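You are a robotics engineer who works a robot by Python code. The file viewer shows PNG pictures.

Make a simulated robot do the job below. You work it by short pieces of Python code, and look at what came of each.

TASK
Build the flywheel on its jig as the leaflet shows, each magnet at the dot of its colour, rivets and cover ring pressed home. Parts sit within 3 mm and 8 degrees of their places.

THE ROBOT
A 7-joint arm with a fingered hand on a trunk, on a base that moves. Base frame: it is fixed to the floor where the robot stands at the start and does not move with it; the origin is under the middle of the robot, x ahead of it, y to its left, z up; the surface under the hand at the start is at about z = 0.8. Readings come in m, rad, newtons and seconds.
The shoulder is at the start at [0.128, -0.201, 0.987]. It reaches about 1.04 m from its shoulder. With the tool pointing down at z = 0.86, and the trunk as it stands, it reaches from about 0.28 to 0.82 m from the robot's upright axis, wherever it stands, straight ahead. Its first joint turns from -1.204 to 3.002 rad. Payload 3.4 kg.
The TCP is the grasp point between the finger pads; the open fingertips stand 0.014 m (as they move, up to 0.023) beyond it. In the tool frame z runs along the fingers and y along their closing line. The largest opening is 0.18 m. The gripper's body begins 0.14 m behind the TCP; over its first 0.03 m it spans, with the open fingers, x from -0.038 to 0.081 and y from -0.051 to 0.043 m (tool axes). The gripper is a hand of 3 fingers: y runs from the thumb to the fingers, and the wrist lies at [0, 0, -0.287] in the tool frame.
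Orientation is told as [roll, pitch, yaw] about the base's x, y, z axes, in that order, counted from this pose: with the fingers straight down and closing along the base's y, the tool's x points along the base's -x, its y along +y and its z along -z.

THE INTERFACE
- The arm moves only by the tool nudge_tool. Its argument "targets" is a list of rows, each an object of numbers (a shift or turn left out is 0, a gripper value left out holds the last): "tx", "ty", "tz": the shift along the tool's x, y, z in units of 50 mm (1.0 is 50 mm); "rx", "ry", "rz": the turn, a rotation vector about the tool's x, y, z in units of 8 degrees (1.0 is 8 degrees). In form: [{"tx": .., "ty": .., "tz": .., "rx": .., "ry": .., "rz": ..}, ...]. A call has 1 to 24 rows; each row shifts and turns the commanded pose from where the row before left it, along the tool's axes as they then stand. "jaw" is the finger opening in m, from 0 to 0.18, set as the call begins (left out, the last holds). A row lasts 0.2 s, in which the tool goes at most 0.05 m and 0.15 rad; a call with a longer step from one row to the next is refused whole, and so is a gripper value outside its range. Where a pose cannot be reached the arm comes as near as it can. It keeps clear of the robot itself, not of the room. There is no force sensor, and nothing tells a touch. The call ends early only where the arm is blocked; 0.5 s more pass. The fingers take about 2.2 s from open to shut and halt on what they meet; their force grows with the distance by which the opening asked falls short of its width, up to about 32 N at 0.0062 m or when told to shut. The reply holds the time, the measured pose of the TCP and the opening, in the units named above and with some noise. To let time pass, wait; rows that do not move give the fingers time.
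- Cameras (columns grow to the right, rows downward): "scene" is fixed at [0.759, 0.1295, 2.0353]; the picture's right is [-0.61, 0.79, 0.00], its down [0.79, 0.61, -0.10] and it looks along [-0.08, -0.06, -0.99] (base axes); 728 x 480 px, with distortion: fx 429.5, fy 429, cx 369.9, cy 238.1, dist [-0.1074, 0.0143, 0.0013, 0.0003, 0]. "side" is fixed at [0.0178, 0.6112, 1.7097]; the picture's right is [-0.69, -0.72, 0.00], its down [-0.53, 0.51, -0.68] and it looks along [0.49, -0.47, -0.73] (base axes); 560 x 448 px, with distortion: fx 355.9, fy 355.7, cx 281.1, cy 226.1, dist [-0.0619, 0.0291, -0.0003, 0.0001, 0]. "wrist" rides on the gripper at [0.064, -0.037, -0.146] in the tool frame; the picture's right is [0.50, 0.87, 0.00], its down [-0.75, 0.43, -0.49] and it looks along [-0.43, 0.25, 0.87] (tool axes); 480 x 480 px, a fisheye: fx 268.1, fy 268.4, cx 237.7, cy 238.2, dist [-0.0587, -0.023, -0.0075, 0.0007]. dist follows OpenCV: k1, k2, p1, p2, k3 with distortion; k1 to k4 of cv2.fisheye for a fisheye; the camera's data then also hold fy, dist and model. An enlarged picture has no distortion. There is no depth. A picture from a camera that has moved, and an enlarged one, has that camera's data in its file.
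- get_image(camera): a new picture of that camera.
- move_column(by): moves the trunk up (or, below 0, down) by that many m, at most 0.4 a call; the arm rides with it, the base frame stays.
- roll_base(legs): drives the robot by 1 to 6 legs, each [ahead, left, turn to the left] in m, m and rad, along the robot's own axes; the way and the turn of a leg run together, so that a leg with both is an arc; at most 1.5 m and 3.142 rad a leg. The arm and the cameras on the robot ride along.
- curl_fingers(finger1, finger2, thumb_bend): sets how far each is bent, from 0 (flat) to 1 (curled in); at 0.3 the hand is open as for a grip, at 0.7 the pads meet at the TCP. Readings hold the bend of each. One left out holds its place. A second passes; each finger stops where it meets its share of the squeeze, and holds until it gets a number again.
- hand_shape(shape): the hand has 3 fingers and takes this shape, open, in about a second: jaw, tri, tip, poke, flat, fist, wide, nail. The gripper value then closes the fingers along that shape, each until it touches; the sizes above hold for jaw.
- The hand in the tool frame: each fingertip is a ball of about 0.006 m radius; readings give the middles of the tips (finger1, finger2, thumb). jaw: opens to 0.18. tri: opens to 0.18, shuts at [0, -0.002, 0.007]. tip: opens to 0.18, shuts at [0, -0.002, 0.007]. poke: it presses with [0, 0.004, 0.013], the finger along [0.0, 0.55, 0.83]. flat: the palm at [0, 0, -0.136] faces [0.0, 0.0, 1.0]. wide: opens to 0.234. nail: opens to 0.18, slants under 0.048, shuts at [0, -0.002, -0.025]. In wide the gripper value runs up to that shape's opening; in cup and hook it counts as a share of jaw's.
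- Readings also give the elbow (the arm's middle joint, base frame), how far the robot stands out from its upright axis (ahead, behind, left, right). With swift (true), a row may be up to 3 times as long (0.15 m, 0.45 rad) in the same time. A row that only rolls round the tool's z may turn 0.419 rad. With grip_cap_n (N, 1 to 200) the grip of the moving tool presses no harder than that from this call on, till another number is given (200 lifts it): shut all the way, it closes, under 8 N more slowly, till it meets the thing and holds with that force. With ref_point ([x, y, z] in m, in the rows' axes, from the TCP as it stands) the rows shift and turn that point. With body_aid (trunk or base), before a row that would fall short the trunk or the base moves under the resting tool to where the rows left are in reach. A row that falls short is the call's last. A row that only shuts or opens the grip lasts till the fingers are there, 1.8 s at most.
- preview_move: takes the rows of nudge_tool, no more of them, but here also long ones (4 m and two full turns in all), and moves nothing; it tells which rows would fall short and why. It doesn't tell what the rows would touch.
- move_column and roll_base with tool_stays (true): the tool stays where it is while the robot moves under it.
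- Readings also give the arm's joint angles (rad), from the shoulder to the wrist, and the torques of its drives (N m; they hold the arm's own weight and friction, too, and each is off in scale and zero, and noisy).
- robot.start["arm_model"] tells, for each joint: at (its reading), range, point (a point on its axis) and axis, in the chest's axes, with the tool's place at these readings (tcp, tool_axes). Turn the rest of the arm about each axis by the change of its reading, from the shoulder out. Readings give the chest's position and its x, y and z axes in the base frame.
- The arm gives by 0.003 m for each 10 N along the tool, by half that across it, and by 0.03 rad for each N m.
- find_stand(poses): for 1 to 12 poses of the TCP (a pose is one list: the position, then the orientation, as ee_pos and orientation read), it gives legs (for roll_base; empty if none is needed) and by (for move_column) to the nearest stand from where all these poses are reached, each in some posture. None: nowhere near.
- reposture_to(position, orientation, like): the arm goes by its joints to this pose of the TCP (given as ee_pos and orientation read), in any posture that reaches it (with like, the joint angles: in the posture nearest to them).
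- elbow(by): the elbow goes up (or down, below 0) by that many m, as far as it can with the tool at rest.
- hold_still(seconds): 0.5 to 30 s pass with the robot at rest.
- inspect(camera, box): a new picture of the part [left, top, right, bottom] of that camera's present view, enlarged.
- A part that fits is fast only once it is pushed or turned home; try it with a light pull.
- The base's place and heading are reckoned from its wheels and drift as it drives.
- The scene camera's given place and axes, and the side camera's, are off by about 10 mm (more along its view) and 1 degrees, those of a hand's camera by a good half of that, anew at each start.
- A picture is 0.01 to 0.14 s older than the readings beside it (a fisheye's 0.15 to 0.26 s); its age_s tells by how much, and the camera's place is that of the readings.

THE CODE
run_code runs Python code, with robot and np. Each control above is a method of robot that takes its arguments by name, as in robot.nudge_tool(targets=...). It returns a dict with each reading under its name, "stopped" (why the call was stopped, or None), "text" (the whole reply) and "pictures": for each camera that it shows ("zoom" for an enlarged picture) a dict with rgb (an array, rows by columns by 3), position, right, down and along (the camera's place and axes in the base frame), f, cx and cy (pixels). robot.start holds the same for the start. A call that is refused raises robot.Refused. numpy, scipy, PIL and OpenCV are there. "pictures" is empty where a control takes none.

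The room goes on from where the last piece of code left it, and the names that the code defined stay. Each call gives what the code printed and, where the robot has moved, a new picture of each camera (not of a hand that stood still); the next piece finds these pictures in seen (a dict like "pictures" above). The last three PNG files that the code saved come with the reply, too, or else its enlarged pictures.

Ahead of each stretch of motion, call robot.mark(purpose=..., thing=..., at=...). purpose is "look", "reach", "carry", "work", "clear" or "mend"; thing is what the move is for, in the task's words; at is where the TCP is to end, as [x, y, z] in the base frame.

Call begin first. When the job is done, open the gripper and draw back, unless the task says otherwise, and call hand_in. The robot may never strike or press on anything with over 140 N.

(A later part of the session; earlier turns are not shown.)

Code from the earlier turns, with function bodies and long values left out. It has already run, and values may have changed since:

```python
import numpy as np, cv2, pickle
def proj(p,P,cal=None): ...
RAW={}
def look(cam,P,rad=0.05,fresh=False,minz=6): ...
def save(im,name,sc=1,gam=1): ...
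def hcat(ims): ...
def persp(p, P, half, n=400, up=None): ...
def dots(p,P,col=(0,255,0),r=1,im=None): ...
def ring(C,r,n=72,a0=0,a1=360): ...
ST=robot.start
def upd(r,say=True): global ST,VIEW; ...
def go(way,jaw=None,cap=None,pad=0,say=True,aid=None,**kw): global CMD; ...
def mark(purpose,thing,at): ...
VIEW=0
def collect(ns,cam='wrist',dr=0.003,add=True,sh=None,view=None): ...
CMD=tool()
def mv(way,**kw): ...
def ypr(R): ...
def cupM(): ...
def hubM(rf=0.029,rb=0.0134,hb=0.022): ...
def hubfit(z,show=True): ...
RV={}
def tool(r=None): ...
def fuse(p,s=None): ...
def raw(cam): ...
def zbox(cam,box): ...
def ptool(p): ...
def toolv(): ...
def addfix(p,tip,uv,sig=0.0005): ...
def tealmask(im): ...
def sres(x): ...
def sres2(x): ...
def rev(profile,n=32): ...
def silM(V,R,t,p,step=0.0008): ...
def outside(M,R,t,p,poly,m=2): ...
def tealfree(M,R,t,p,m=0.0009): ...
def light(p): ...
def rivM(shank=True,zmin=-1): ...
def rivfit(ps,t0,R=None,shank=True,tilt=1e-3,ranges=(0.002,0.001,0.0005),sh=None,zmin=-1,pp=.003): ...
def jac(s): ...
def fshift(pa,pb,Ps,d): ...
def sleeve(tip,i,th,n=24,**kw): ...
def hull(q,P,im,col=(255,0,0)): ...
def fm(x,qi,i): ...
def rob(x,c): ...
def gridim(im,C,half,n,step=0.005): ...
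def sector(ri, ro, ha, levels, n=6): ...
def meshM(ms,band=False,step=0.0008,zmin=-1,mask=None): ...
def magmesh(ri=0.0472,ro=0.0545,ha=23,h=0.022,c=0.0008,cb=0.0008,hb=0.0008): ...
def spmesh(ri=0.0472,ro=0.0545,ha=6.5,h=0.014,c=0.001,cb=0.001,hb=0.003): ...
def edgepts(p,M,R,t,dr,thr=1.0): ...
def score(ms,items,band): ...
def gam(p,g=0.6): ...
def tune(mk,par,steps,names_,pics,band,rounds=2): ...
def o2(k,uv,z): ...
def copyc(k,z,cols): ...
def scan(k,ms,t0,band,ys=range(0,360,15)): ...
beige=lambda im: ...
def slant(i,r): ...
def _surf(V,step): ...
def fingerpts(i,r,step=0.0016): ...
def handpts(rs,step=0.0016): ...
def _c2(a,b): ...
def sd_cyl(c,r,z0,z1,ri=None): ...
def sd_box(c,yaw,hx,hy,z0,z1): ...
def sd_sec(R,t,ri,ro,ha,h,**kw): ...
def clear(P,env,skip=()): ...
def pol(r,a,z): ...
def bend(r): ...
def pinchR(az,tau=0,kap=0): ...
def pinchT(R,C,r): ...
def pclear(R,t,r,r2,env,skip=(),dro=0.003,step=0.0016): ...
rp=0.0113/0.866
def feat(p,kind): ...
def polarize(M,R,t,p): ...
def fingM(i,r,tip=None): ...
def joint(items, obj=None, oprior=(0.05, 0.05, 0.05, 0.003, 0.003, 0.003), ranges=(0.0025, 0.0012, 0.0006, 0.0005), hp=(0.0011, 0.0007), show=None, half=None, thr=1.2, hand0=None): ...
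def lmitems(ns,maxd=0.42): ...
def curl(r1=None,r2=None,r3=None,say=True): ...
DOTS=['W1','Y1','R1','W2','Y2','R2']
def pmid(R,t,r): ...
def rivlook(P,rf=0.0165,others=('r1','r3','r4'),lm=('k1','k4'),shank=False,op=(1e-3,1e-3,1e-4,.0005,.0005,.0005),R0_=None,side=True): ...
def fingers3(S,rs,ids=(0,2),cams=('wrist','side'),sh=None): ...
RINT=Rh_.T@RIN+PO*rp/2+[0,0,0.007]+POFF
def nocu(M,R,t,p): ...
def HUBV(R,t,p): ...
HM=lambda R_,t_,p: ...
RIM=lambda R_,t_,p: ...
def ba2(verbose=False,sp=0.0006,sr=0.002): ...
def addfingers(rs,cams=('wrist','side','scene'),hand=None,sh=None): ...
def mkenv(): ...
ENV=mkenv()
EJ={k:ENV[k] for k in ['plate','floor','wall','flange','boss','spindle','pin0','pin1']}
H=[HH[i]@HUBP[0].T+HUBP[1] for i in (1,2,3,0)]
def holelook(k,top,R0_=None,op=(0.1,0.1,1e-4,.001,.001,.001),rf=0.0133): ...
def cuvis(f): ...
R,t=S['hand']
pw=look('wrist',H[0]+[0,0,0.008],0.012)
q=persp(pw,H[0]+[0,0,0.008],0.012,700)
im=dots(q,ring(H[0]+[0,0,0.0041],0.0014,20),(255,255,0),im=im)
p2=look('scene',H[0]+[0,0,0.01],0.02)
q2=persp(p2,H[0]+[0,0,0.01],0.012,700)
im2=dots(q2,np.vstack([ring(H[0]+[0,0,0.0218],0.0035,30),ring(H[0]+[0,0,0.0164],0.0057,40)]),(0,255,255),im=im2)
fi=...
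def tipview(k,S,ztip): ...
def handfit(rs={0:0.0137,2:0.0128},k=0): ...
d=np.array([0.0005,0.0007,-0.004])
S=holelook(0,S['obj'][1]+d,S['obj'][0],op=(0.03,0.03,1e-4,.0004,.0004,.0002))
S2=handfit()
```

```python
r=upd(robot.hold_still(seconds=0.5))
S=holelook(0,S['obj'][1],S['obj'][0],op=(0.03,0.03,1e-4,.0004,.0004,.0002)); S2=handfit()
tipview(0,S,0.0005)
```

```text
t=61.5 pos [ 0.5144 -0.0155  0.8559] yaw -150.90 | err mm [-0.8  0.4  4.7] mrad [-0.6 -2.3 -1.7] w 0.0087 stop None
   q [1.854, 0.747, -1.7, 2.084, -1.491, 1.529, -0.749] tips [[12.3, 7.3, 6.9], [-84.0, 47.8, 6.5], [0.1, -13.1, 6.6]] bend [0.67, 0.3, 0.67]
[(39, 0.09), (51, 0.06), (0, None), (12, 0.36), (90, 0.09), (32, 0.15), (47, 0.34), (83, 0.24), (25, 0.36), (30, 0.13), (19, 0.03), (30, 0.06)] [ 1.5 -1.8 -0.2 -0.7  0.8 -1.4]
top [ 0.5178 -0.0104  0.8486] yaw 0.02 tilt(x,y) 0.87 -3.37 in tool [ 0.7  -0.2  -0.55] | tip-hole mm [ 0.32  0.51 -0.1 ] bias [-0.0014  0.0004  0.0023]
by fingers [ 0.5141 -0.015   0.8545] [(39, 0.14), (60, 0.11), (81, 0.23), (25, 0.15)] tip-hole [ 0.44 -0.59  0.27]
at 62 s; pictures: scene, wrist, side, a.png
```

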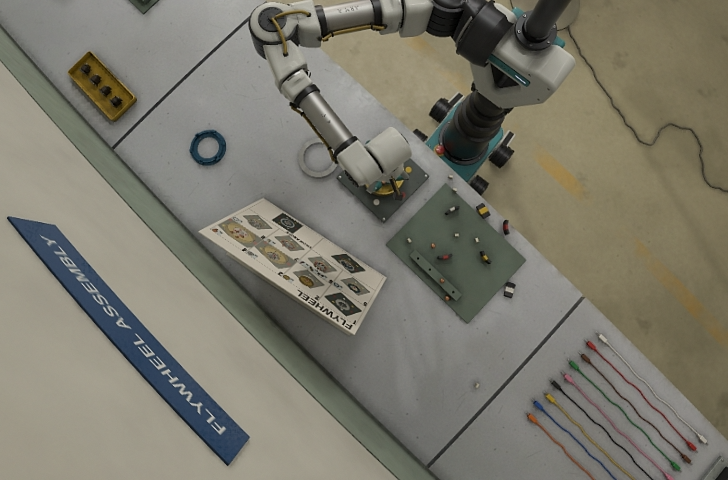

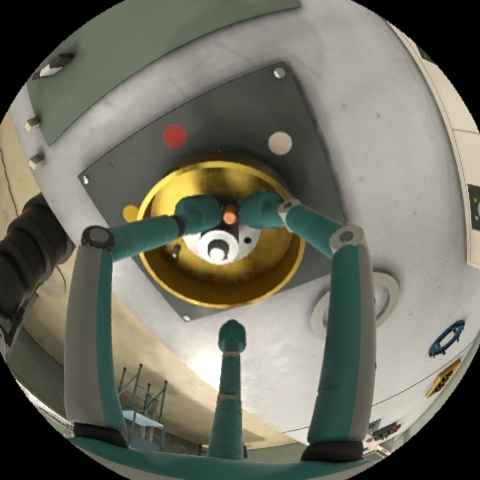

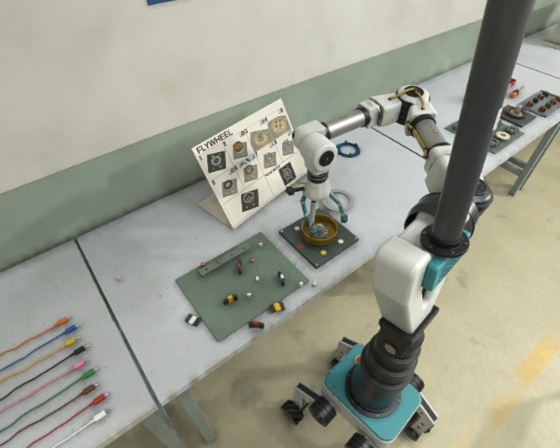

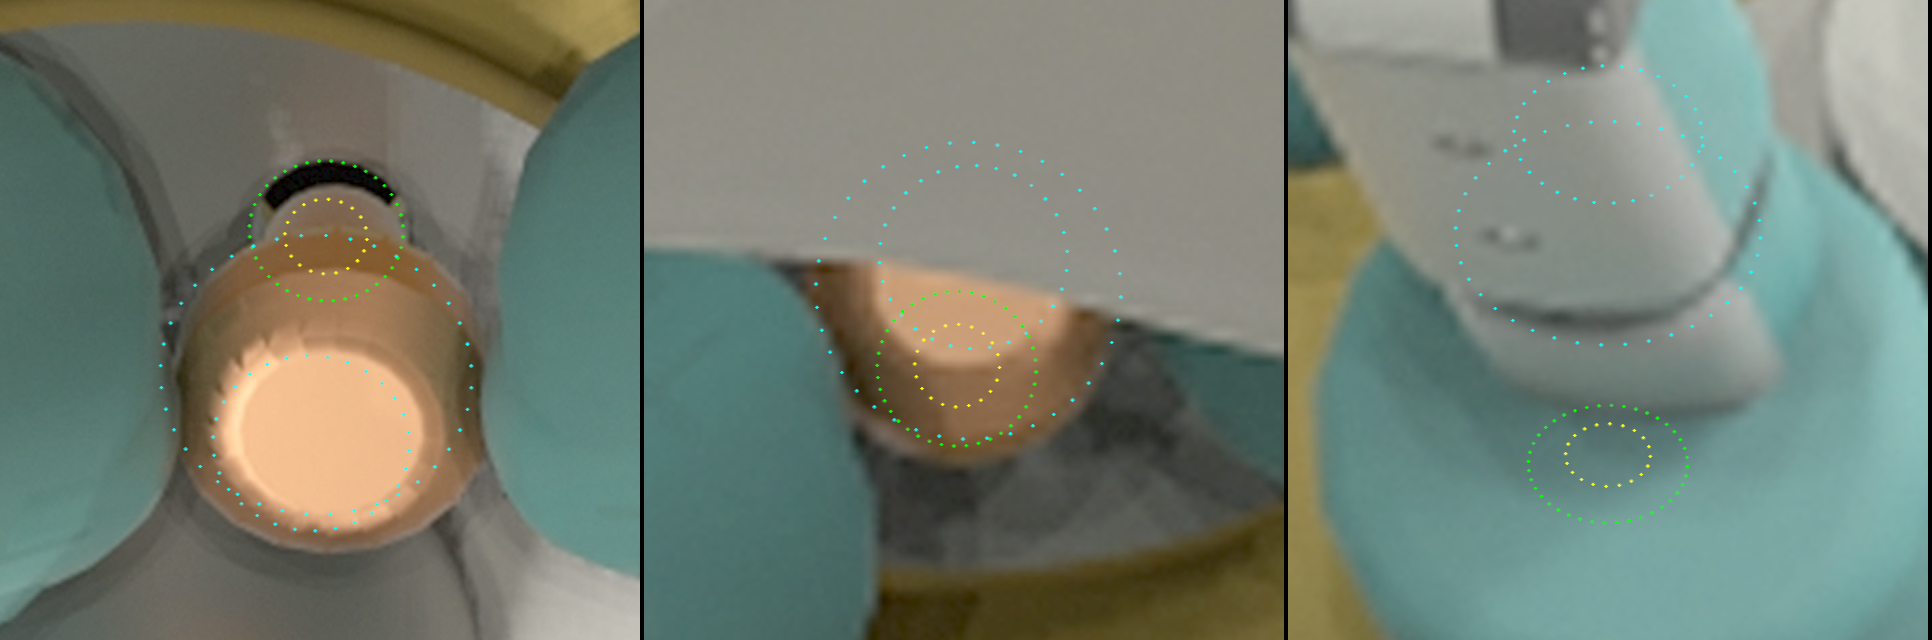

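```python
print(collect(DOTS,dr=0.003)); addfingers({0:0.0137,2:0.0128},hand=S['hand']); SETTLED=[VIEW]
d=np.array([-0.0003,-0.0003,-0.0055]); R,t=S['hand']
print('clearance',[clear(handpts([r_,0.096,r_-0.0009])@R.T+t+d,EJ) for r_ in (0.0137,0.0155)])
r=go([(CMD[1]+d,CMD[0],0.06)],pad=3); print(ST['joint torques'])
S=holelook(0,S['obj'][1]+d,S['obj'][0],op=(0.03,0.03,1e-4,.0004,.0004,.0002)); S2=handfit()
tipview(0,S,-0.005)
```

```text
{'W1': [0.53, -1.13], 'R2': [0.19, -0.85]}
f0@36 ['wrist', 'side', 'scene']
f2@36 ['wrist', 'side', 'scene']
clearance [(-0.0014535851675114841, 'pin0'), (-0.001714663006847439, 'pin0')]
t=62.6 pos [ 0.5145 -0.0163  0.8498] yaw -150.90 | err mm [-0.4 -0.1  4.1] mrad [-0.6 -2.3 -1.7] w 0.0087 stop None
   q [1.843, 0.747, -1.705, 2.087, -1.503, 1.522, -0.747] tips [[12.3, 7.3, 6.9], [-84.0, 47.8, 6.5], [0.1, -13.1, 6.6]] bend [0.67, 0.3, 0.67]
[19.11, -1.05, 8.8, -0.25, 0.85, 0.2, 0.03]
[(35, 0.1), (30, 0.03), (0, None), (17, 0.2), (84, 0.07), (28, 0.19), (41, 0.35), (72, 0.3), (17, 0.23), (30, 0.14), (17, 0.05), (30, 0.07)] [ 1.9 -2.4 -0.7 -1.2  0.1 -1.8]
top [ 0.5167 -0.0102  0.8428] yaw -0.03 tilt(x,y) 1.06 1.98 in tool [ 0.98 -0.68 -0.71] | tip-hole mm [-0.75 -0.93 -5.89] bias [-0.0021  0.0004  0.0019]
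by fingers [ 0.5134 -0.0154  0.8486] [(41, 0.15), (57, 0.14), (81, 0.19), (26, 0.19)] tip-hole [-0.29 -1.02 -5.61]
at 63 s; pictures: scene, wrist, side, a.png
```

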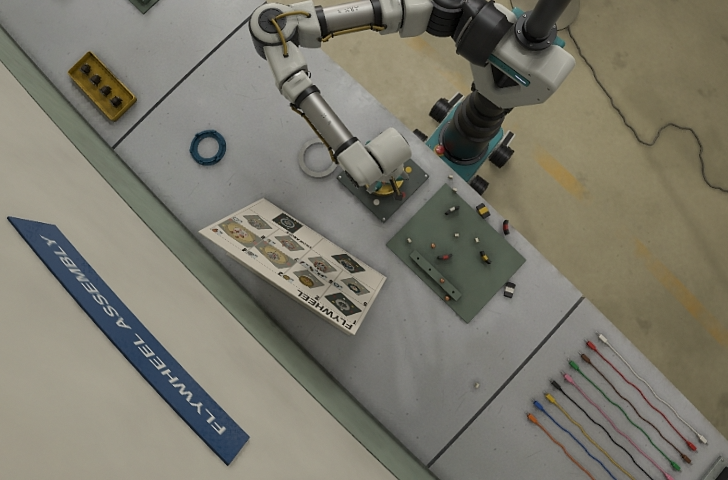

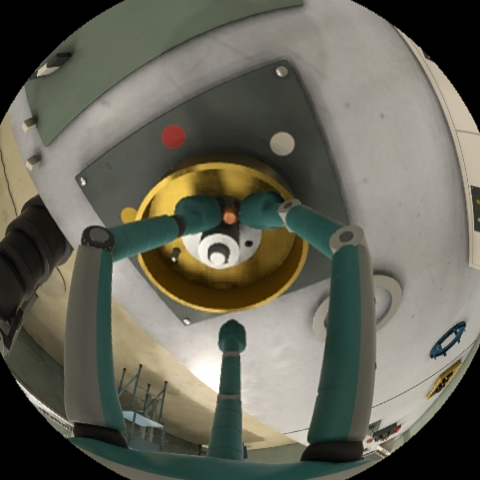

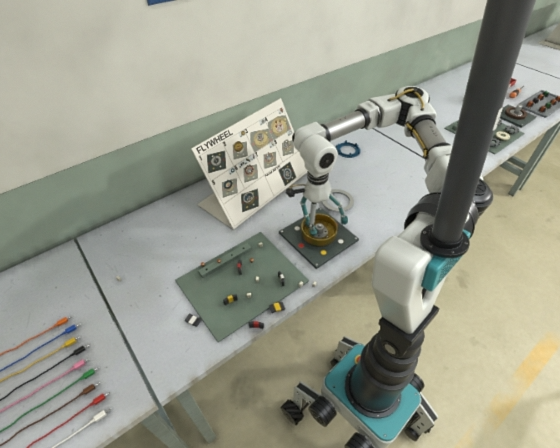

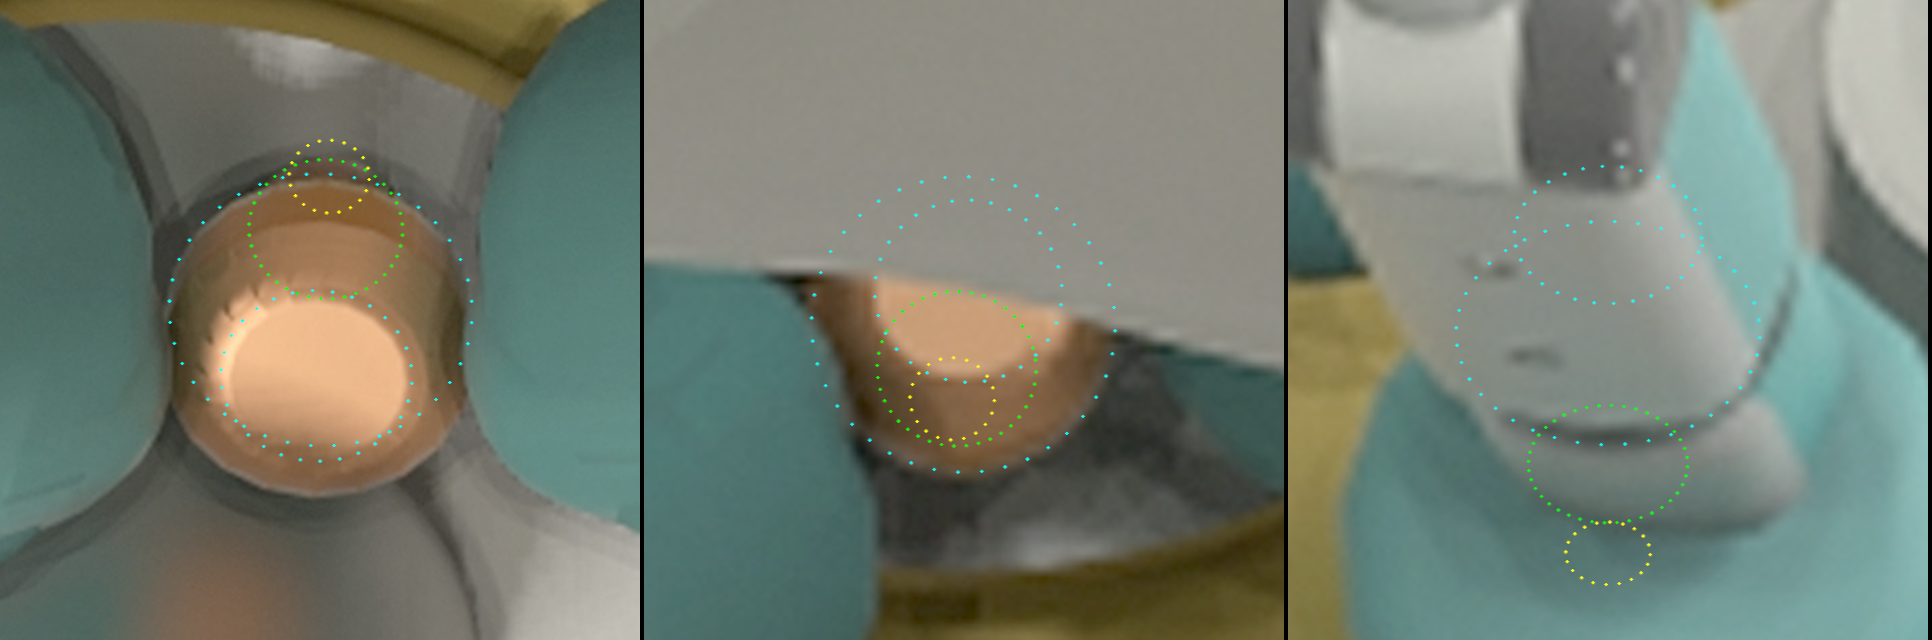

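```python
mark('clear','rivet',S['hand'][1]+[0,0,0.04])
r=curl(0.0142,None,0.0142)
S=holelook(0,S['obj'][1]+[0,0,-0.002],S['obj'][0],op=(0.1,0.1,1e-4,.001,.001,.002),rf=0.015)
tipview(0,S,-0.008)
F=fingers3(S,{0:0.015,2:0.015},cams=('wrist','side','scene'))
for i,(Rf,tf,V) in F.items(): print(i,clear(_surf(V,0.0007)@Rf.T+tf,EJ))
```

```text
t=63.5 pos [ 0.5147 -0.0164  0.8499] yaw -150.90 | err mm [-0.2 -0.2  4.2] mrad [-0.6 -2.3 -1.7] w 0.0109 stop None
   q [1.843, 0.749, -1.705, 2.087, -1.503, 1.522, -0.749] tips [[13.1, 7.8, 7.0], [-84.0, 47.8, 6.5], [-0.9, -14.7, 8.4]] bend [0.66, 0.3, 0.66]
[(51, 0.13), (33, 0.05), (0, None), (20, 0.08), (85, 0.07), (27, 0.22), (57, 0.19), (79, 0.26), (20, 0.37), (30, 0.12), (16, 0.05), (30, 0.08)] [ 2.1 -2.2 -0.9 -1.  -0.  -1.8]
top [ 0.5209 -0.0098  0.8462] yaw 0.45 tilt(x,y) 17.04 -17.77 in tool [ 4.42  0.57 -4.17] | tip-hole mm [-1.58  5.57 -0.73] bias [-0.0017  0.0001  0.002 ]
0 tip (tool) [13.39  7.6   6.38] world [ 0.5285 -0.0164  0.8411] rot [-4.5  0.9  0.5] inl 0.77
2 tip (tool) [  0.51 -14.82   6.45] world [ 0.5063 -0.0031  0.841 ] rot [-0.6  0.4  0. ] inl 0.76
0 (-0.0017314856336123536, 'pin0')
2 (0.00047742023072860906, 'flange')
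at 64 s; pictures: scene, wrist, side, a.png
```

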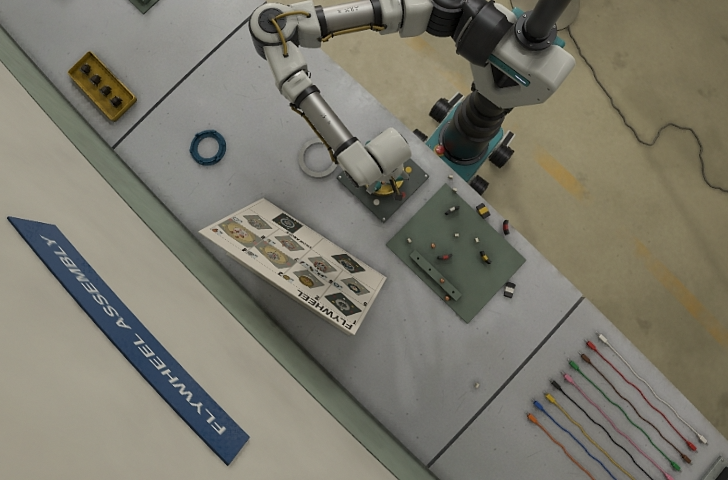

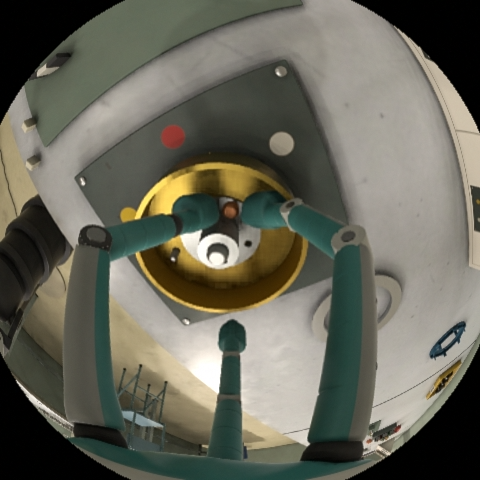

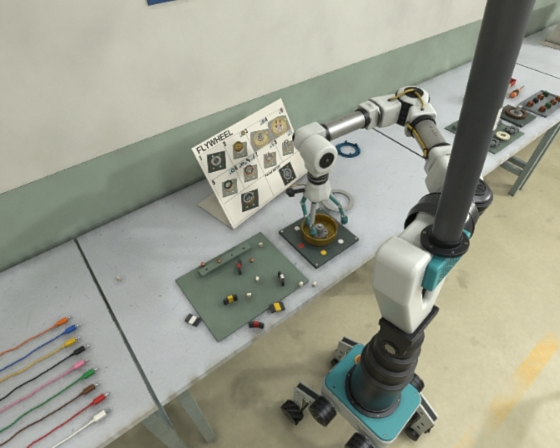

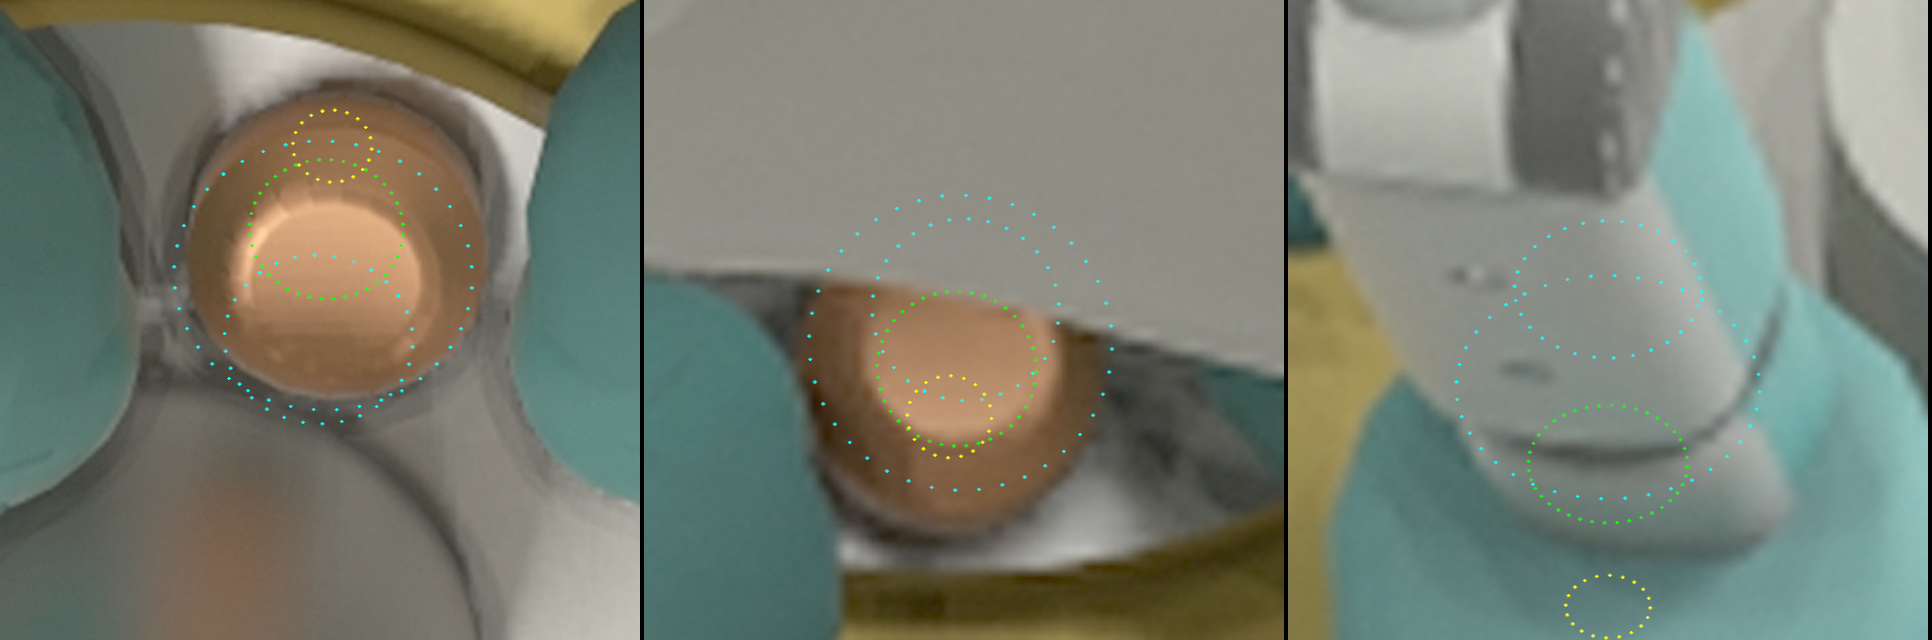

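```python
P=RV['r3f']; print(P)
for az in (70,74,78):
    R=pinchR(az,2); t=pinchT(R,P-[0,0,0.0018],rp); print(az,[round(ENV['rack'](fingerpts(i,0.0133,0.0008)@R.T+t).min()*1000,2) for i in (0,2)],pclear(R,t,rp,0.097,ENV,skip=['r3','rack'],dro=0.0045))
BP=np.array([-0.0013,0.0012,0.0025]); R=pinchR(73,2); t=pinchT(R,P-[0,0,0.0018],rp)
t0=CMD[1]+BP
r=go([(CMD[1]+[0,0,0.02],CMD[0],0.3),(CMD[1]+[0,0,0.04],CMD[0])],say=False)
mark('reach','rivet',t)
r=mv([(t0+[0.025,0.06,0.048],pinchR(62,2)),(t+[-0.01,-0.03,0.035],R),(t+[0,0,0.012],R,0.6)])
r=curl(0.016,None,0.016)
a=rivfit([look(c,H[0],0.02) for c in ('scene','side')],H[0]+[0,0,0.008],shank=False,tilt=0.02); print('rivet 1 top over hole',(a[1]-H[0])*1000,ypr(a[0]),a[3])
def rivlook(P,rf=0.017,others=('r1','r4'),lm=('k1','k4'),shank=False,op=(1e-3,1e-3,1e-4,.0005,.0005,.0005),R0_=None):
    raw('wrist'); R,t=toolv(); sh=[]
    oth=[(feat(look('wrist',RV[k+'f'],0.014),'cu'),cuvis(rivM(k not in('r2','r3'))),(np.eye(3),RV[k+'f']),0.0002) for k in others if np.hypot(*(proj(RAW['wrist'],RV[k+'f'])-238))<225]
    pw=look('wrist',P-[0,0,0.004],0.03); pd=look('side',t,0.05); pdt=feat(pd,'teal')
    items=[(feat(pw,'cu'),rivM(shank),'obj'),(feat(pd,'cu'),cuvis(rivM(shank)),'obj')]+[(pdt,fingM(i,rf),'hand',0.0005) for i in (0,2)]+lmitems(lm)+oth
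    S=joint(items,(np.eye(3) if R0_ is None else R0_,P),oprior=op,show=sh,hp=(0.002,0.0008),half=0.03,ranges=(0.0035,0.002,0.001,0.0005))
    R,t=S['hand']; print(S['fit'],np.round(S['dh']*1000,1)); print('rivet',S['obj'][1],ypr(S['obj'][0]),'top - pinch mid (mm)',np.round((S['obj'][1]-pmid(R,t,rp))*1000,2),'bias',t-CMD[1])
    save(hcat([cv2.resize(s,(600,600)) for s in sh[:2]]),'a.png',gam=0.8); return S
S=rivlook(P)
```

```text
[0.6335 0.2883 0.829 ]
70 [np.float64(0.34), np.float64(0.17)] (0.009651612071059357, 'mat')
74 [np.float64(0.12), np.float64(0.5)] (0.009651612071059357, 'mat')
78 [np.float64(-0.12), np.float64(0.82)] (0.009651612071059357, 'mat')
t=67.3 pos [0.6334 0.282  0.8477] yaw -136.98 | err mm [0.4 0.9 3.7] mrad [-0.7 -1.9 -1.6] w 0.0113 stop None
   q [1.792, -0.084, -1.677, 1.143, -1.457, 1.538, -1.1] tips [[13.1, 7.8, 7.0], [-84.0, 47.8, 6.5], [-0.9, -14.7, 8.4]] bend [0.66, 0.3, 0.66]
t=68.1 pos [0.6331 0.2821 0.8477] yaw -136.98 | err mm [0.1 1.  3.7] mrad [-0.7 -1.9 -1.6] w 0.0153 stop None
   q [1.792, -0.084, -1.677, 1.145, -1.457, 1.538, -1.1] tips [[14.6, 9.2, 7.4], [-84.0, 47.8, 6.5], [0.4, -18.4, 7.5]] bend [0.65, 0.3, 0.65]
rivet 1 top over hole [ 0.5783 -0.2936  5.2596] yaw 0.00 tilt(x,y) 0.70 -1.37 0.7538461538461538
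[(40, 0.06), (6, 0.02), (36, 0.17), (71, 0.36), (30, 0.09), (30, 0.04), (61, 0.07), (40, 0.09)] [-1.2  0.9  0.3  0.3  1.3 -1.2]
rivet [0.6335 0.2881 0.829 ] yaw -0.00 tilt(x,y) -0.00 -0.00 top - pinch mid (mm) [ -1.17  -0.71 -10.2 ] bias [-0.0005  0.0017  0.0024]
at 68 s; pictures: scene, wrist, side, a.png
```

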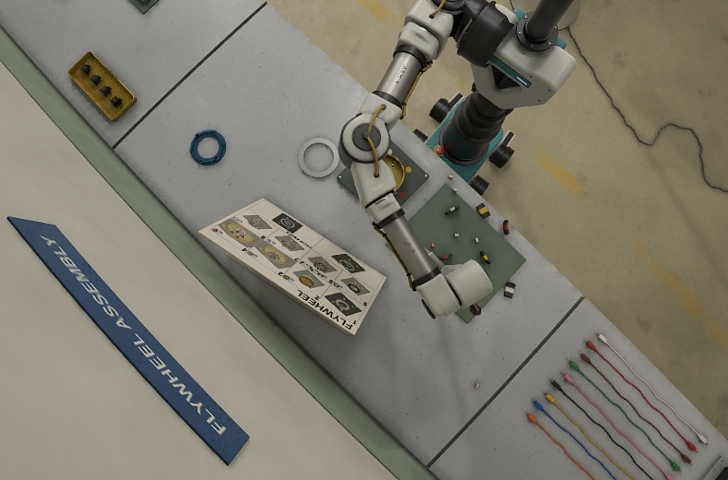

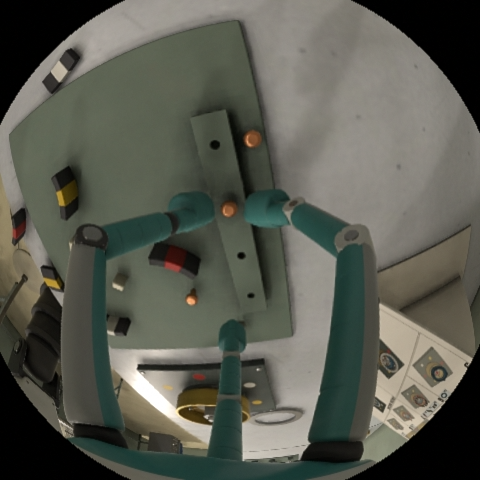

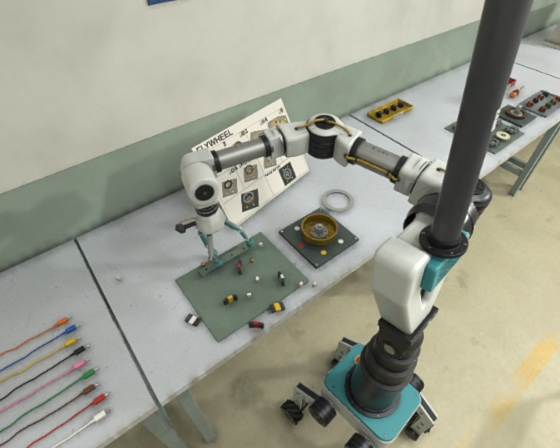

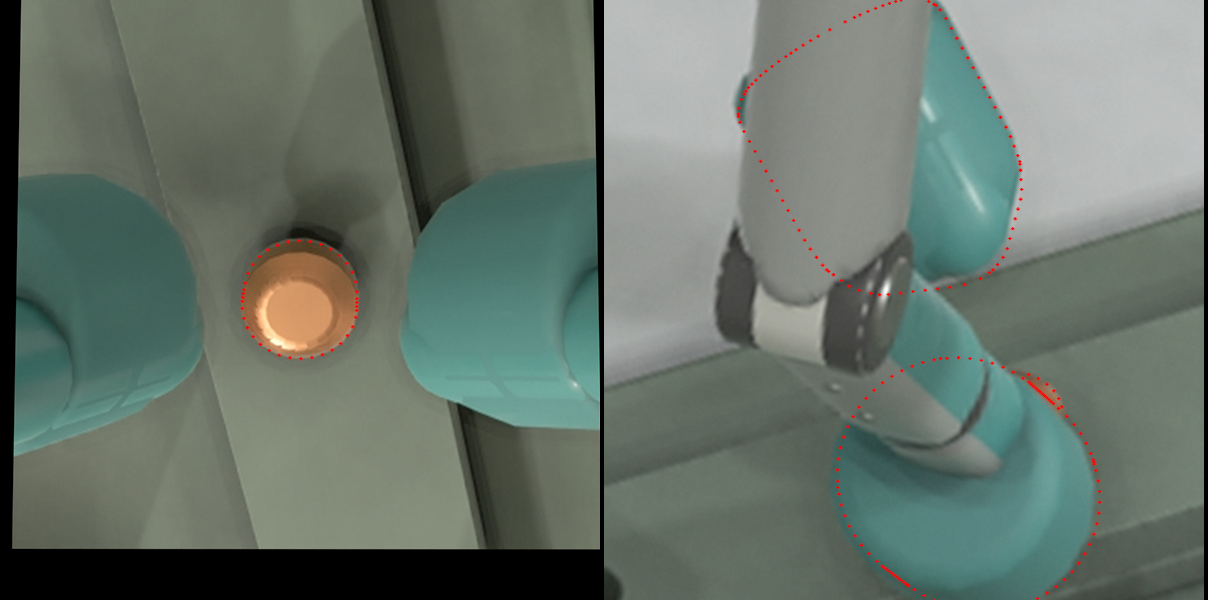

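```python
import os
P=S['obj'][1].copy(); R,t=S['hand']
d=np.array([-0.0012,-0.0007,-0.0119])
for dz in (0.004,0.0):
    print(pclear(R,t+d+[0,0,dz],0.014,0.096,ENV,skip=('r3',)), pclear(R,t+d+[0,0,dz],0.017,0.096,ENV,skip=('r3',),dro=0))
print(P,t)
```

```text
(0.003531731586611575, 'rack') (0.0054341180338228065, 'rack')
(0.0006938517296360969, 'rack') (0.0018958168451734456, 'rack')
[0.6335 0.2881 0.829 ] [0.6325 0.2827 0.8464]
at 68 s; pictures: none, as the robot has not moved
```

```python
go([(CMD[1]+d,CMD[0],0.25)],pad=3)
S=rivlook(P)
```

```text
t=69.2 pos [0.6306 0.2818 0.8357] yaw -136.98 | err mm [-1.2  1.4  3.6] mrad [-0.7 -1.9 -1.6] w 0.0153 stop None
   q [1.775, -0.082, -1.688, 1.15, -1.468, 1.522, -1.094] tips [[14.6, 9.2, 7.4], [-84.0, 47.8, 6.5], [0.4, -18.4, 7.5]] bend [0.65, 0.3, 0.65]
[(40, 0.07), (19, 0.07), (43, 0.18), (64, 0.32), (30, 0.1), (30, 0.04), (62, 0.05), (40, 0.09)] [-1.7  0.4 -0.1  1.1  1.  -1. ]
rivet [0.6334 0.2881 0.829 ] yaw -0.00 tilt(x,y) -0.00 -0.00 top - pinch mid (mm) [-0.29  0.57  2.27] bias [-0.0002  0.001   0.0019]
at 69 s; pictures: scene, wrist, side, a.png
```

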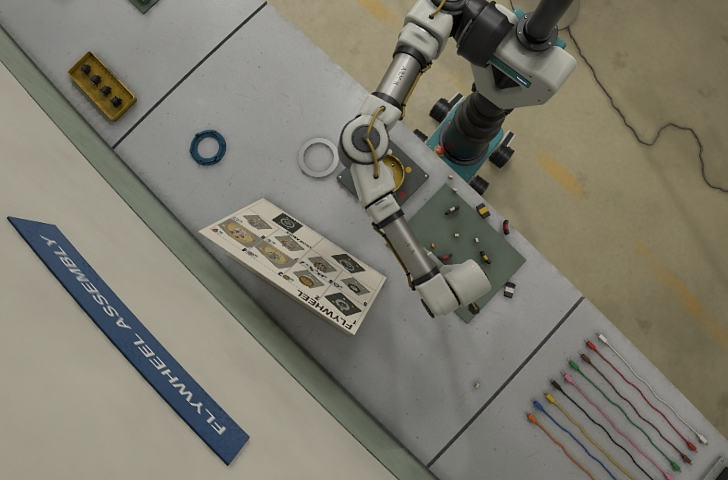

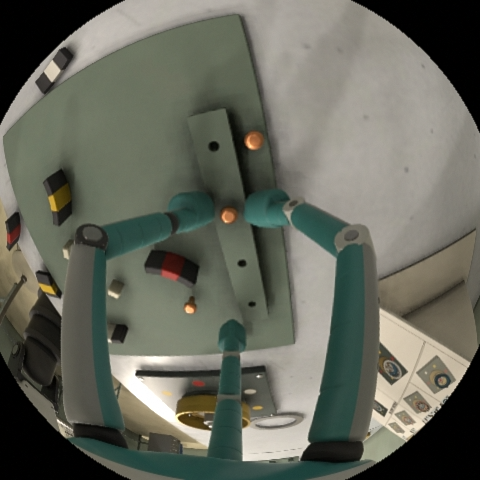

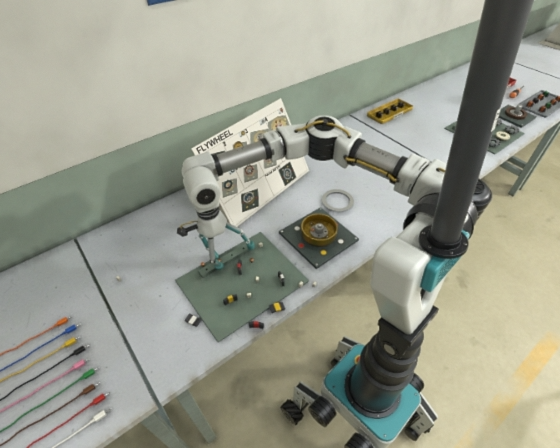

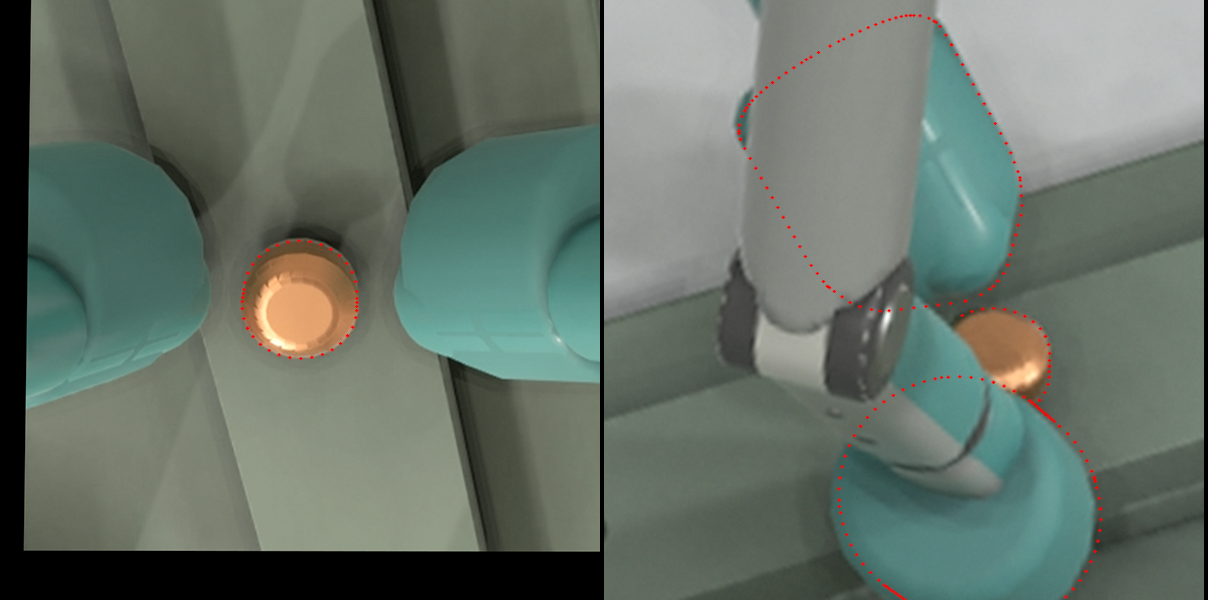

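```python
curl(0.011,None,0.011)
Rg=pinchR(109,2); tg=H[1]+[0,0,0.0177+0.020]-Rg@RINT
print(tg)
mark('carry','rivet',H[1]+[0,0,0.012]-Rg@RINT)
go([(CMD[1]+[0,0,0.012],CMD[0],0.2),(CMD[1]+[0,0,0.030],CMD[0],0.5)],pad=2)
raw('wrist'); R,t=toolv(); top=t+R@RINT
ims=[persp(look(c,top,0.03),top-[0,0,0.006],0.025,600,up=[0,0,1] if c=='side' else None) for c in ('wrist','side')]
save(hcat(ims),'a.png',gam=0.8)
```

```text
t=70.1 pos [0.6307 0.2818 0.8358] yaw -136.98 | err mm [-1.1  1.4  3.7] mrad [-0.7 -1.9 -1.6] w 0.0081 stop None
   q [1.775, -0.082, -1.688, 1.15, -1.468, 1.522, -1.094] tips [[10.4, 7.2, 6.9], [-84.0, 47.8, 6.5], [-0.1, -14.0, 7.5]] bend [0.67, 0.3, 0.67]
[ 0.4882 -0.0119  0.8742]
t=71.3 pos [0.6307 0.2794 0.8654] yaw -136.98 | err mm [-1.1 -1.   3.3] mrad [-0.7 -1.9 -1.6] w 0.0081 stop None
   q [1.813, -0.079, -1.662, 1.154, -1.443, 1.559, -1.096] tips [[11.4, 6.7, 7.0], [-84.0, 47.8, 6.5], [-0.1, -14.0, 7.5]] bend [0.67, 0.3, 0.67]
at 71 s; pictures: scene, wrist, side, a.png
```

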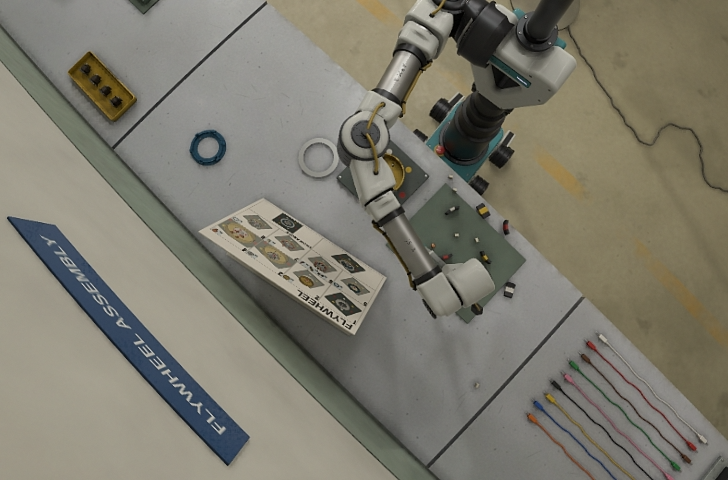

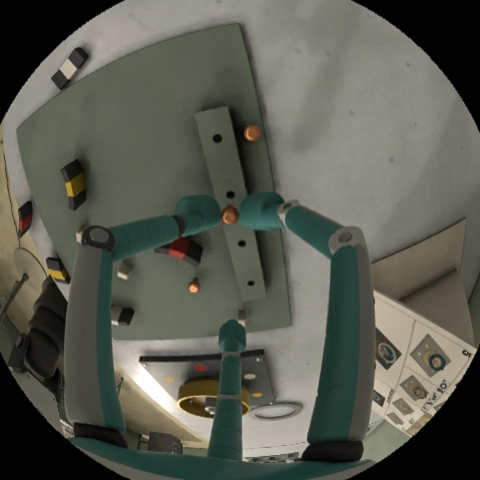

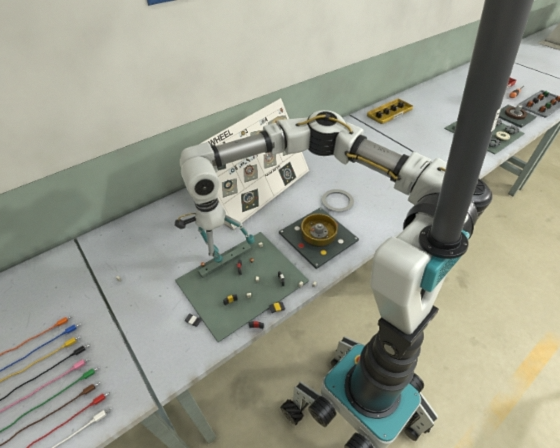

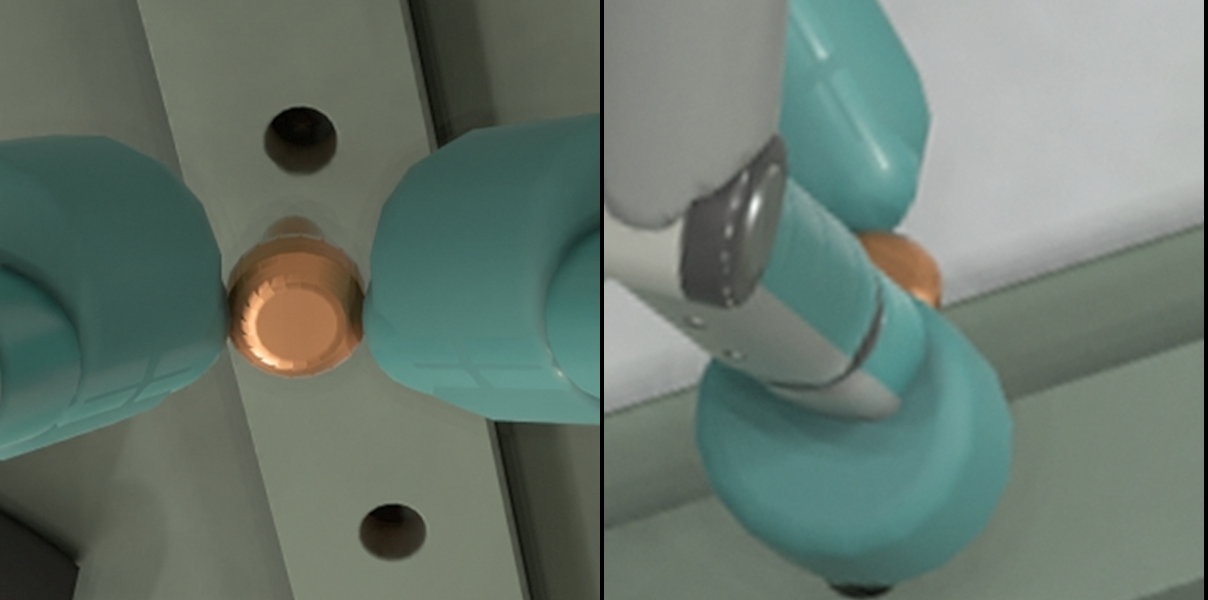

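```python
ENV=mkenv(); ENV.pop('r3')
ENV['h0']=sd_cyl(H[0],0.0057,0.82,H[0][2]+0.0054)
print(H)
for az in (99,109,119,129,139,149):
    Rg_=pinchR(az,2)
    for zt in (0,-0.0055):
        tg_=H[1]+[0,0,0.0177+zt]-Rg_@RINT
        print(az,zt,pclear(Rg_,tg_,0.0135,0.096,ENV,dro=0.002),end=' | ')
    print()
```

```text
[array([ 0.5172, -0.0099,  0.831 ]), array([ 0.487 , -0.0063,  0.831 ]), array([ 0.4834, -0.0365,  0.831 ]), array([ 0.5136, -0.0401,  0.831 ])]
99 0 (-0.0007370339138981392, 'boss') | 99 -0.0055 (-0.001280365561169547, 'wall') | 
109 0 (0.0018404157421075015, 'wall') | 109 -0.0055 (-0.0011157644939480127, 'flange') | 
119 0 (0.001522659159605636, 'pin1') | 119 -0.0055 (-0.0014219497466246844, 'pin1') | 
129 0 (0.0008731480962463287, 'pin1') | 129 -0.0055 (-0.002667811992751327, 'pin1') | 
139 0 (0.0009290979318861034, 'pin1') | 139 -0.0055 (-0.002113728547909144, 'pin1') | 
149 0 (-0.0007924689847549349, 'wall') | 149 -0.0055 (-0.0011983867067467005, 'pin1') |
at 71 s; pictures: none, as the robot has not moved
```

```python
Rg=pinchR(109,2); tg=H[1]+[0,0,0.0177+0.020]-Rg@RINT
p0=CMD[1]+BP
mv([(np.array([p0[0]-0.02,p0[1]-0.04,0.895]),pinchR(78,2)),(np.array([tg[0],tg[1],0.897]),Rg),(tg,Rg,0.4)],pad=3)
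S=holelook(1,H[1]+[0,0,0.0377])
```

```text
t=73.9 pos [ 0.4883 -0.012   0.8755] yaw -100.93 | err mm [-1.2  1.1  3.8] mrad [-0.8 -5.3 -0.8] w 0.008 stop None
   q [1.836, 0.749, -1.62, 2.176, -1.494, 1.585, -1.525] tips [[11.4, 6.5, 6.3], [-84.0, 47.8, 6.5], [-0.1, -14.0, 7.5]] bend [0.67, 0.3, 0.67]
[(36, 0.07), (49, 0.05), (59, 0.08), (22, 0.16), (75, 0.06), (92, 0.23), (51, 0.33), (89, 0.29), (0, None), (30, 0.1), (30, 0.08)] [-3.6 -2.1 -1.1  0.1 -0.6 -1.1]
top [ 0.4864 -0.0066  0.869 ] yaw 0.00 tilt(x,y) 2.84 0.60 in tool [ 1.05 -0.74 -1.28] | tip-hole mm [-1.43 -0.51 20.32] bias [-0.0013 -0.0003  0.0016]
at 74 s; pictures: scene, wrist, side, a.png
```

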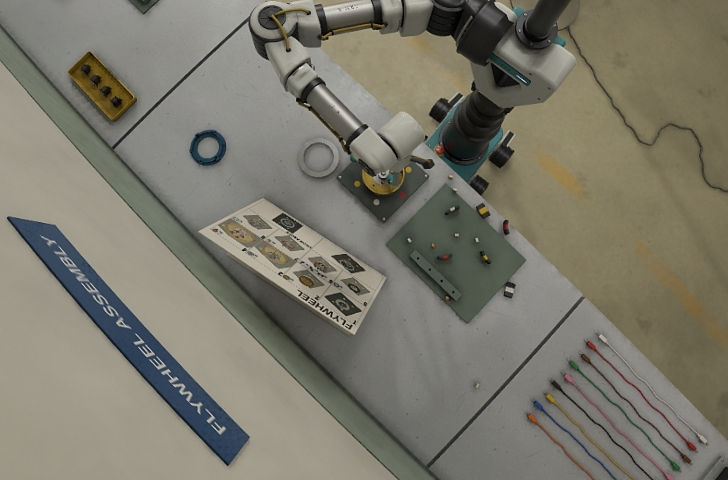

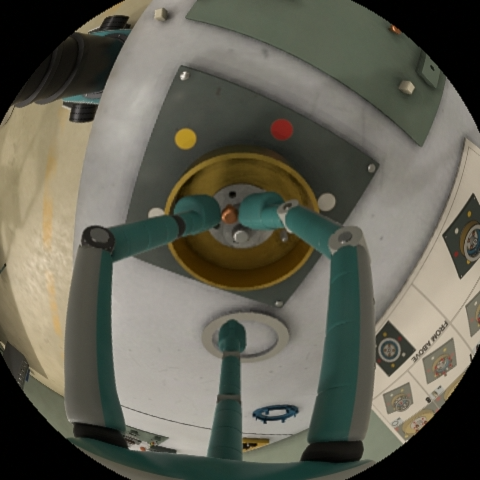

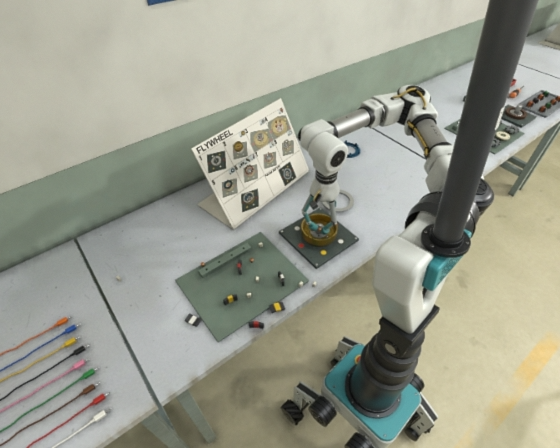

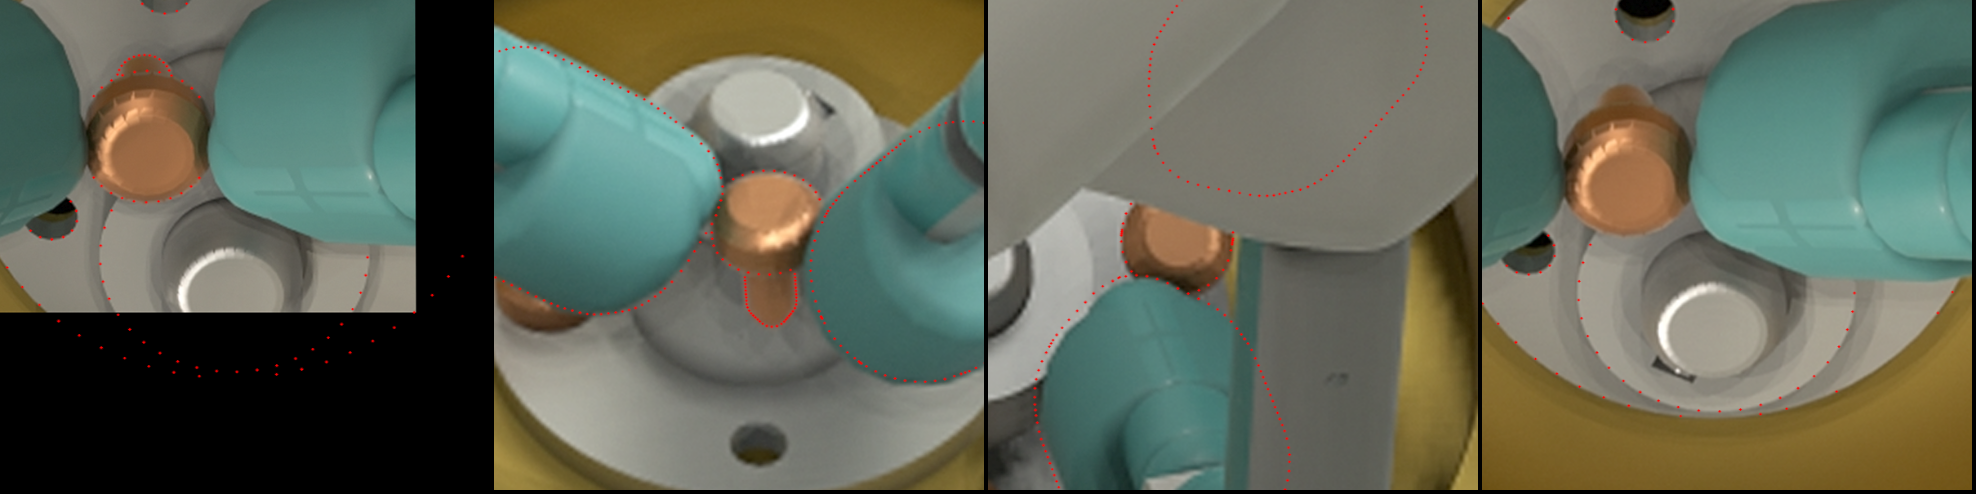

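```python
top=S['obj'][1]; Ro=S['obj'][0]
d=np.array([0.0014,0.0005,-0.0190])
go([(CMD[1]+d*[1,1,0.3],CMD[0],0.3),(CMD[1]+d,CMD[0],0.3)],pad=3)
RINT=S['hand'][0].T@(top-S['hand'][1])
S=holelook(1,top+d,Ro)
```

```text
t=75.0 pos [ 0.4893 -0.0123  0.856 ] yaw -100.93 | err mm [-1.6  0.3  3.3] mrad [-0.8 -5.3 -0.8] w 0.008 stop None
   q [1.803, 0.749, -1.639, 2.175, -1.539, 1.562, -1.525] tips [[11.4, 6.5, 6.3], [-84.0, 47.8, 6.5], [-0.1, -14.0, 7.5]] bend [0.67, 0.3, 0.67]
[(37, 0.07), (47, 0.05), (61, 0.08), (16, 0.06), (75, 0.07), (91, 0.24), (69, 0.33), (86, 0.24), (0, None), (30, 0.09), (30, 0.06)] [ 2.4 -0.9 -0.1 -0.2  0.5 -1.5]
top [ 0.4883 -0.0062  0.8496] yaw 0.04 tilt(x,y) 3.86 -0.83 in tool [-0.04  0.09 -0.01] | tip-hole mm [0.12 0.37 0.99] bias [-0.0009 -0.0003  0.0012]
at 75 s; pictures: scene, wrist, side, a.png
```

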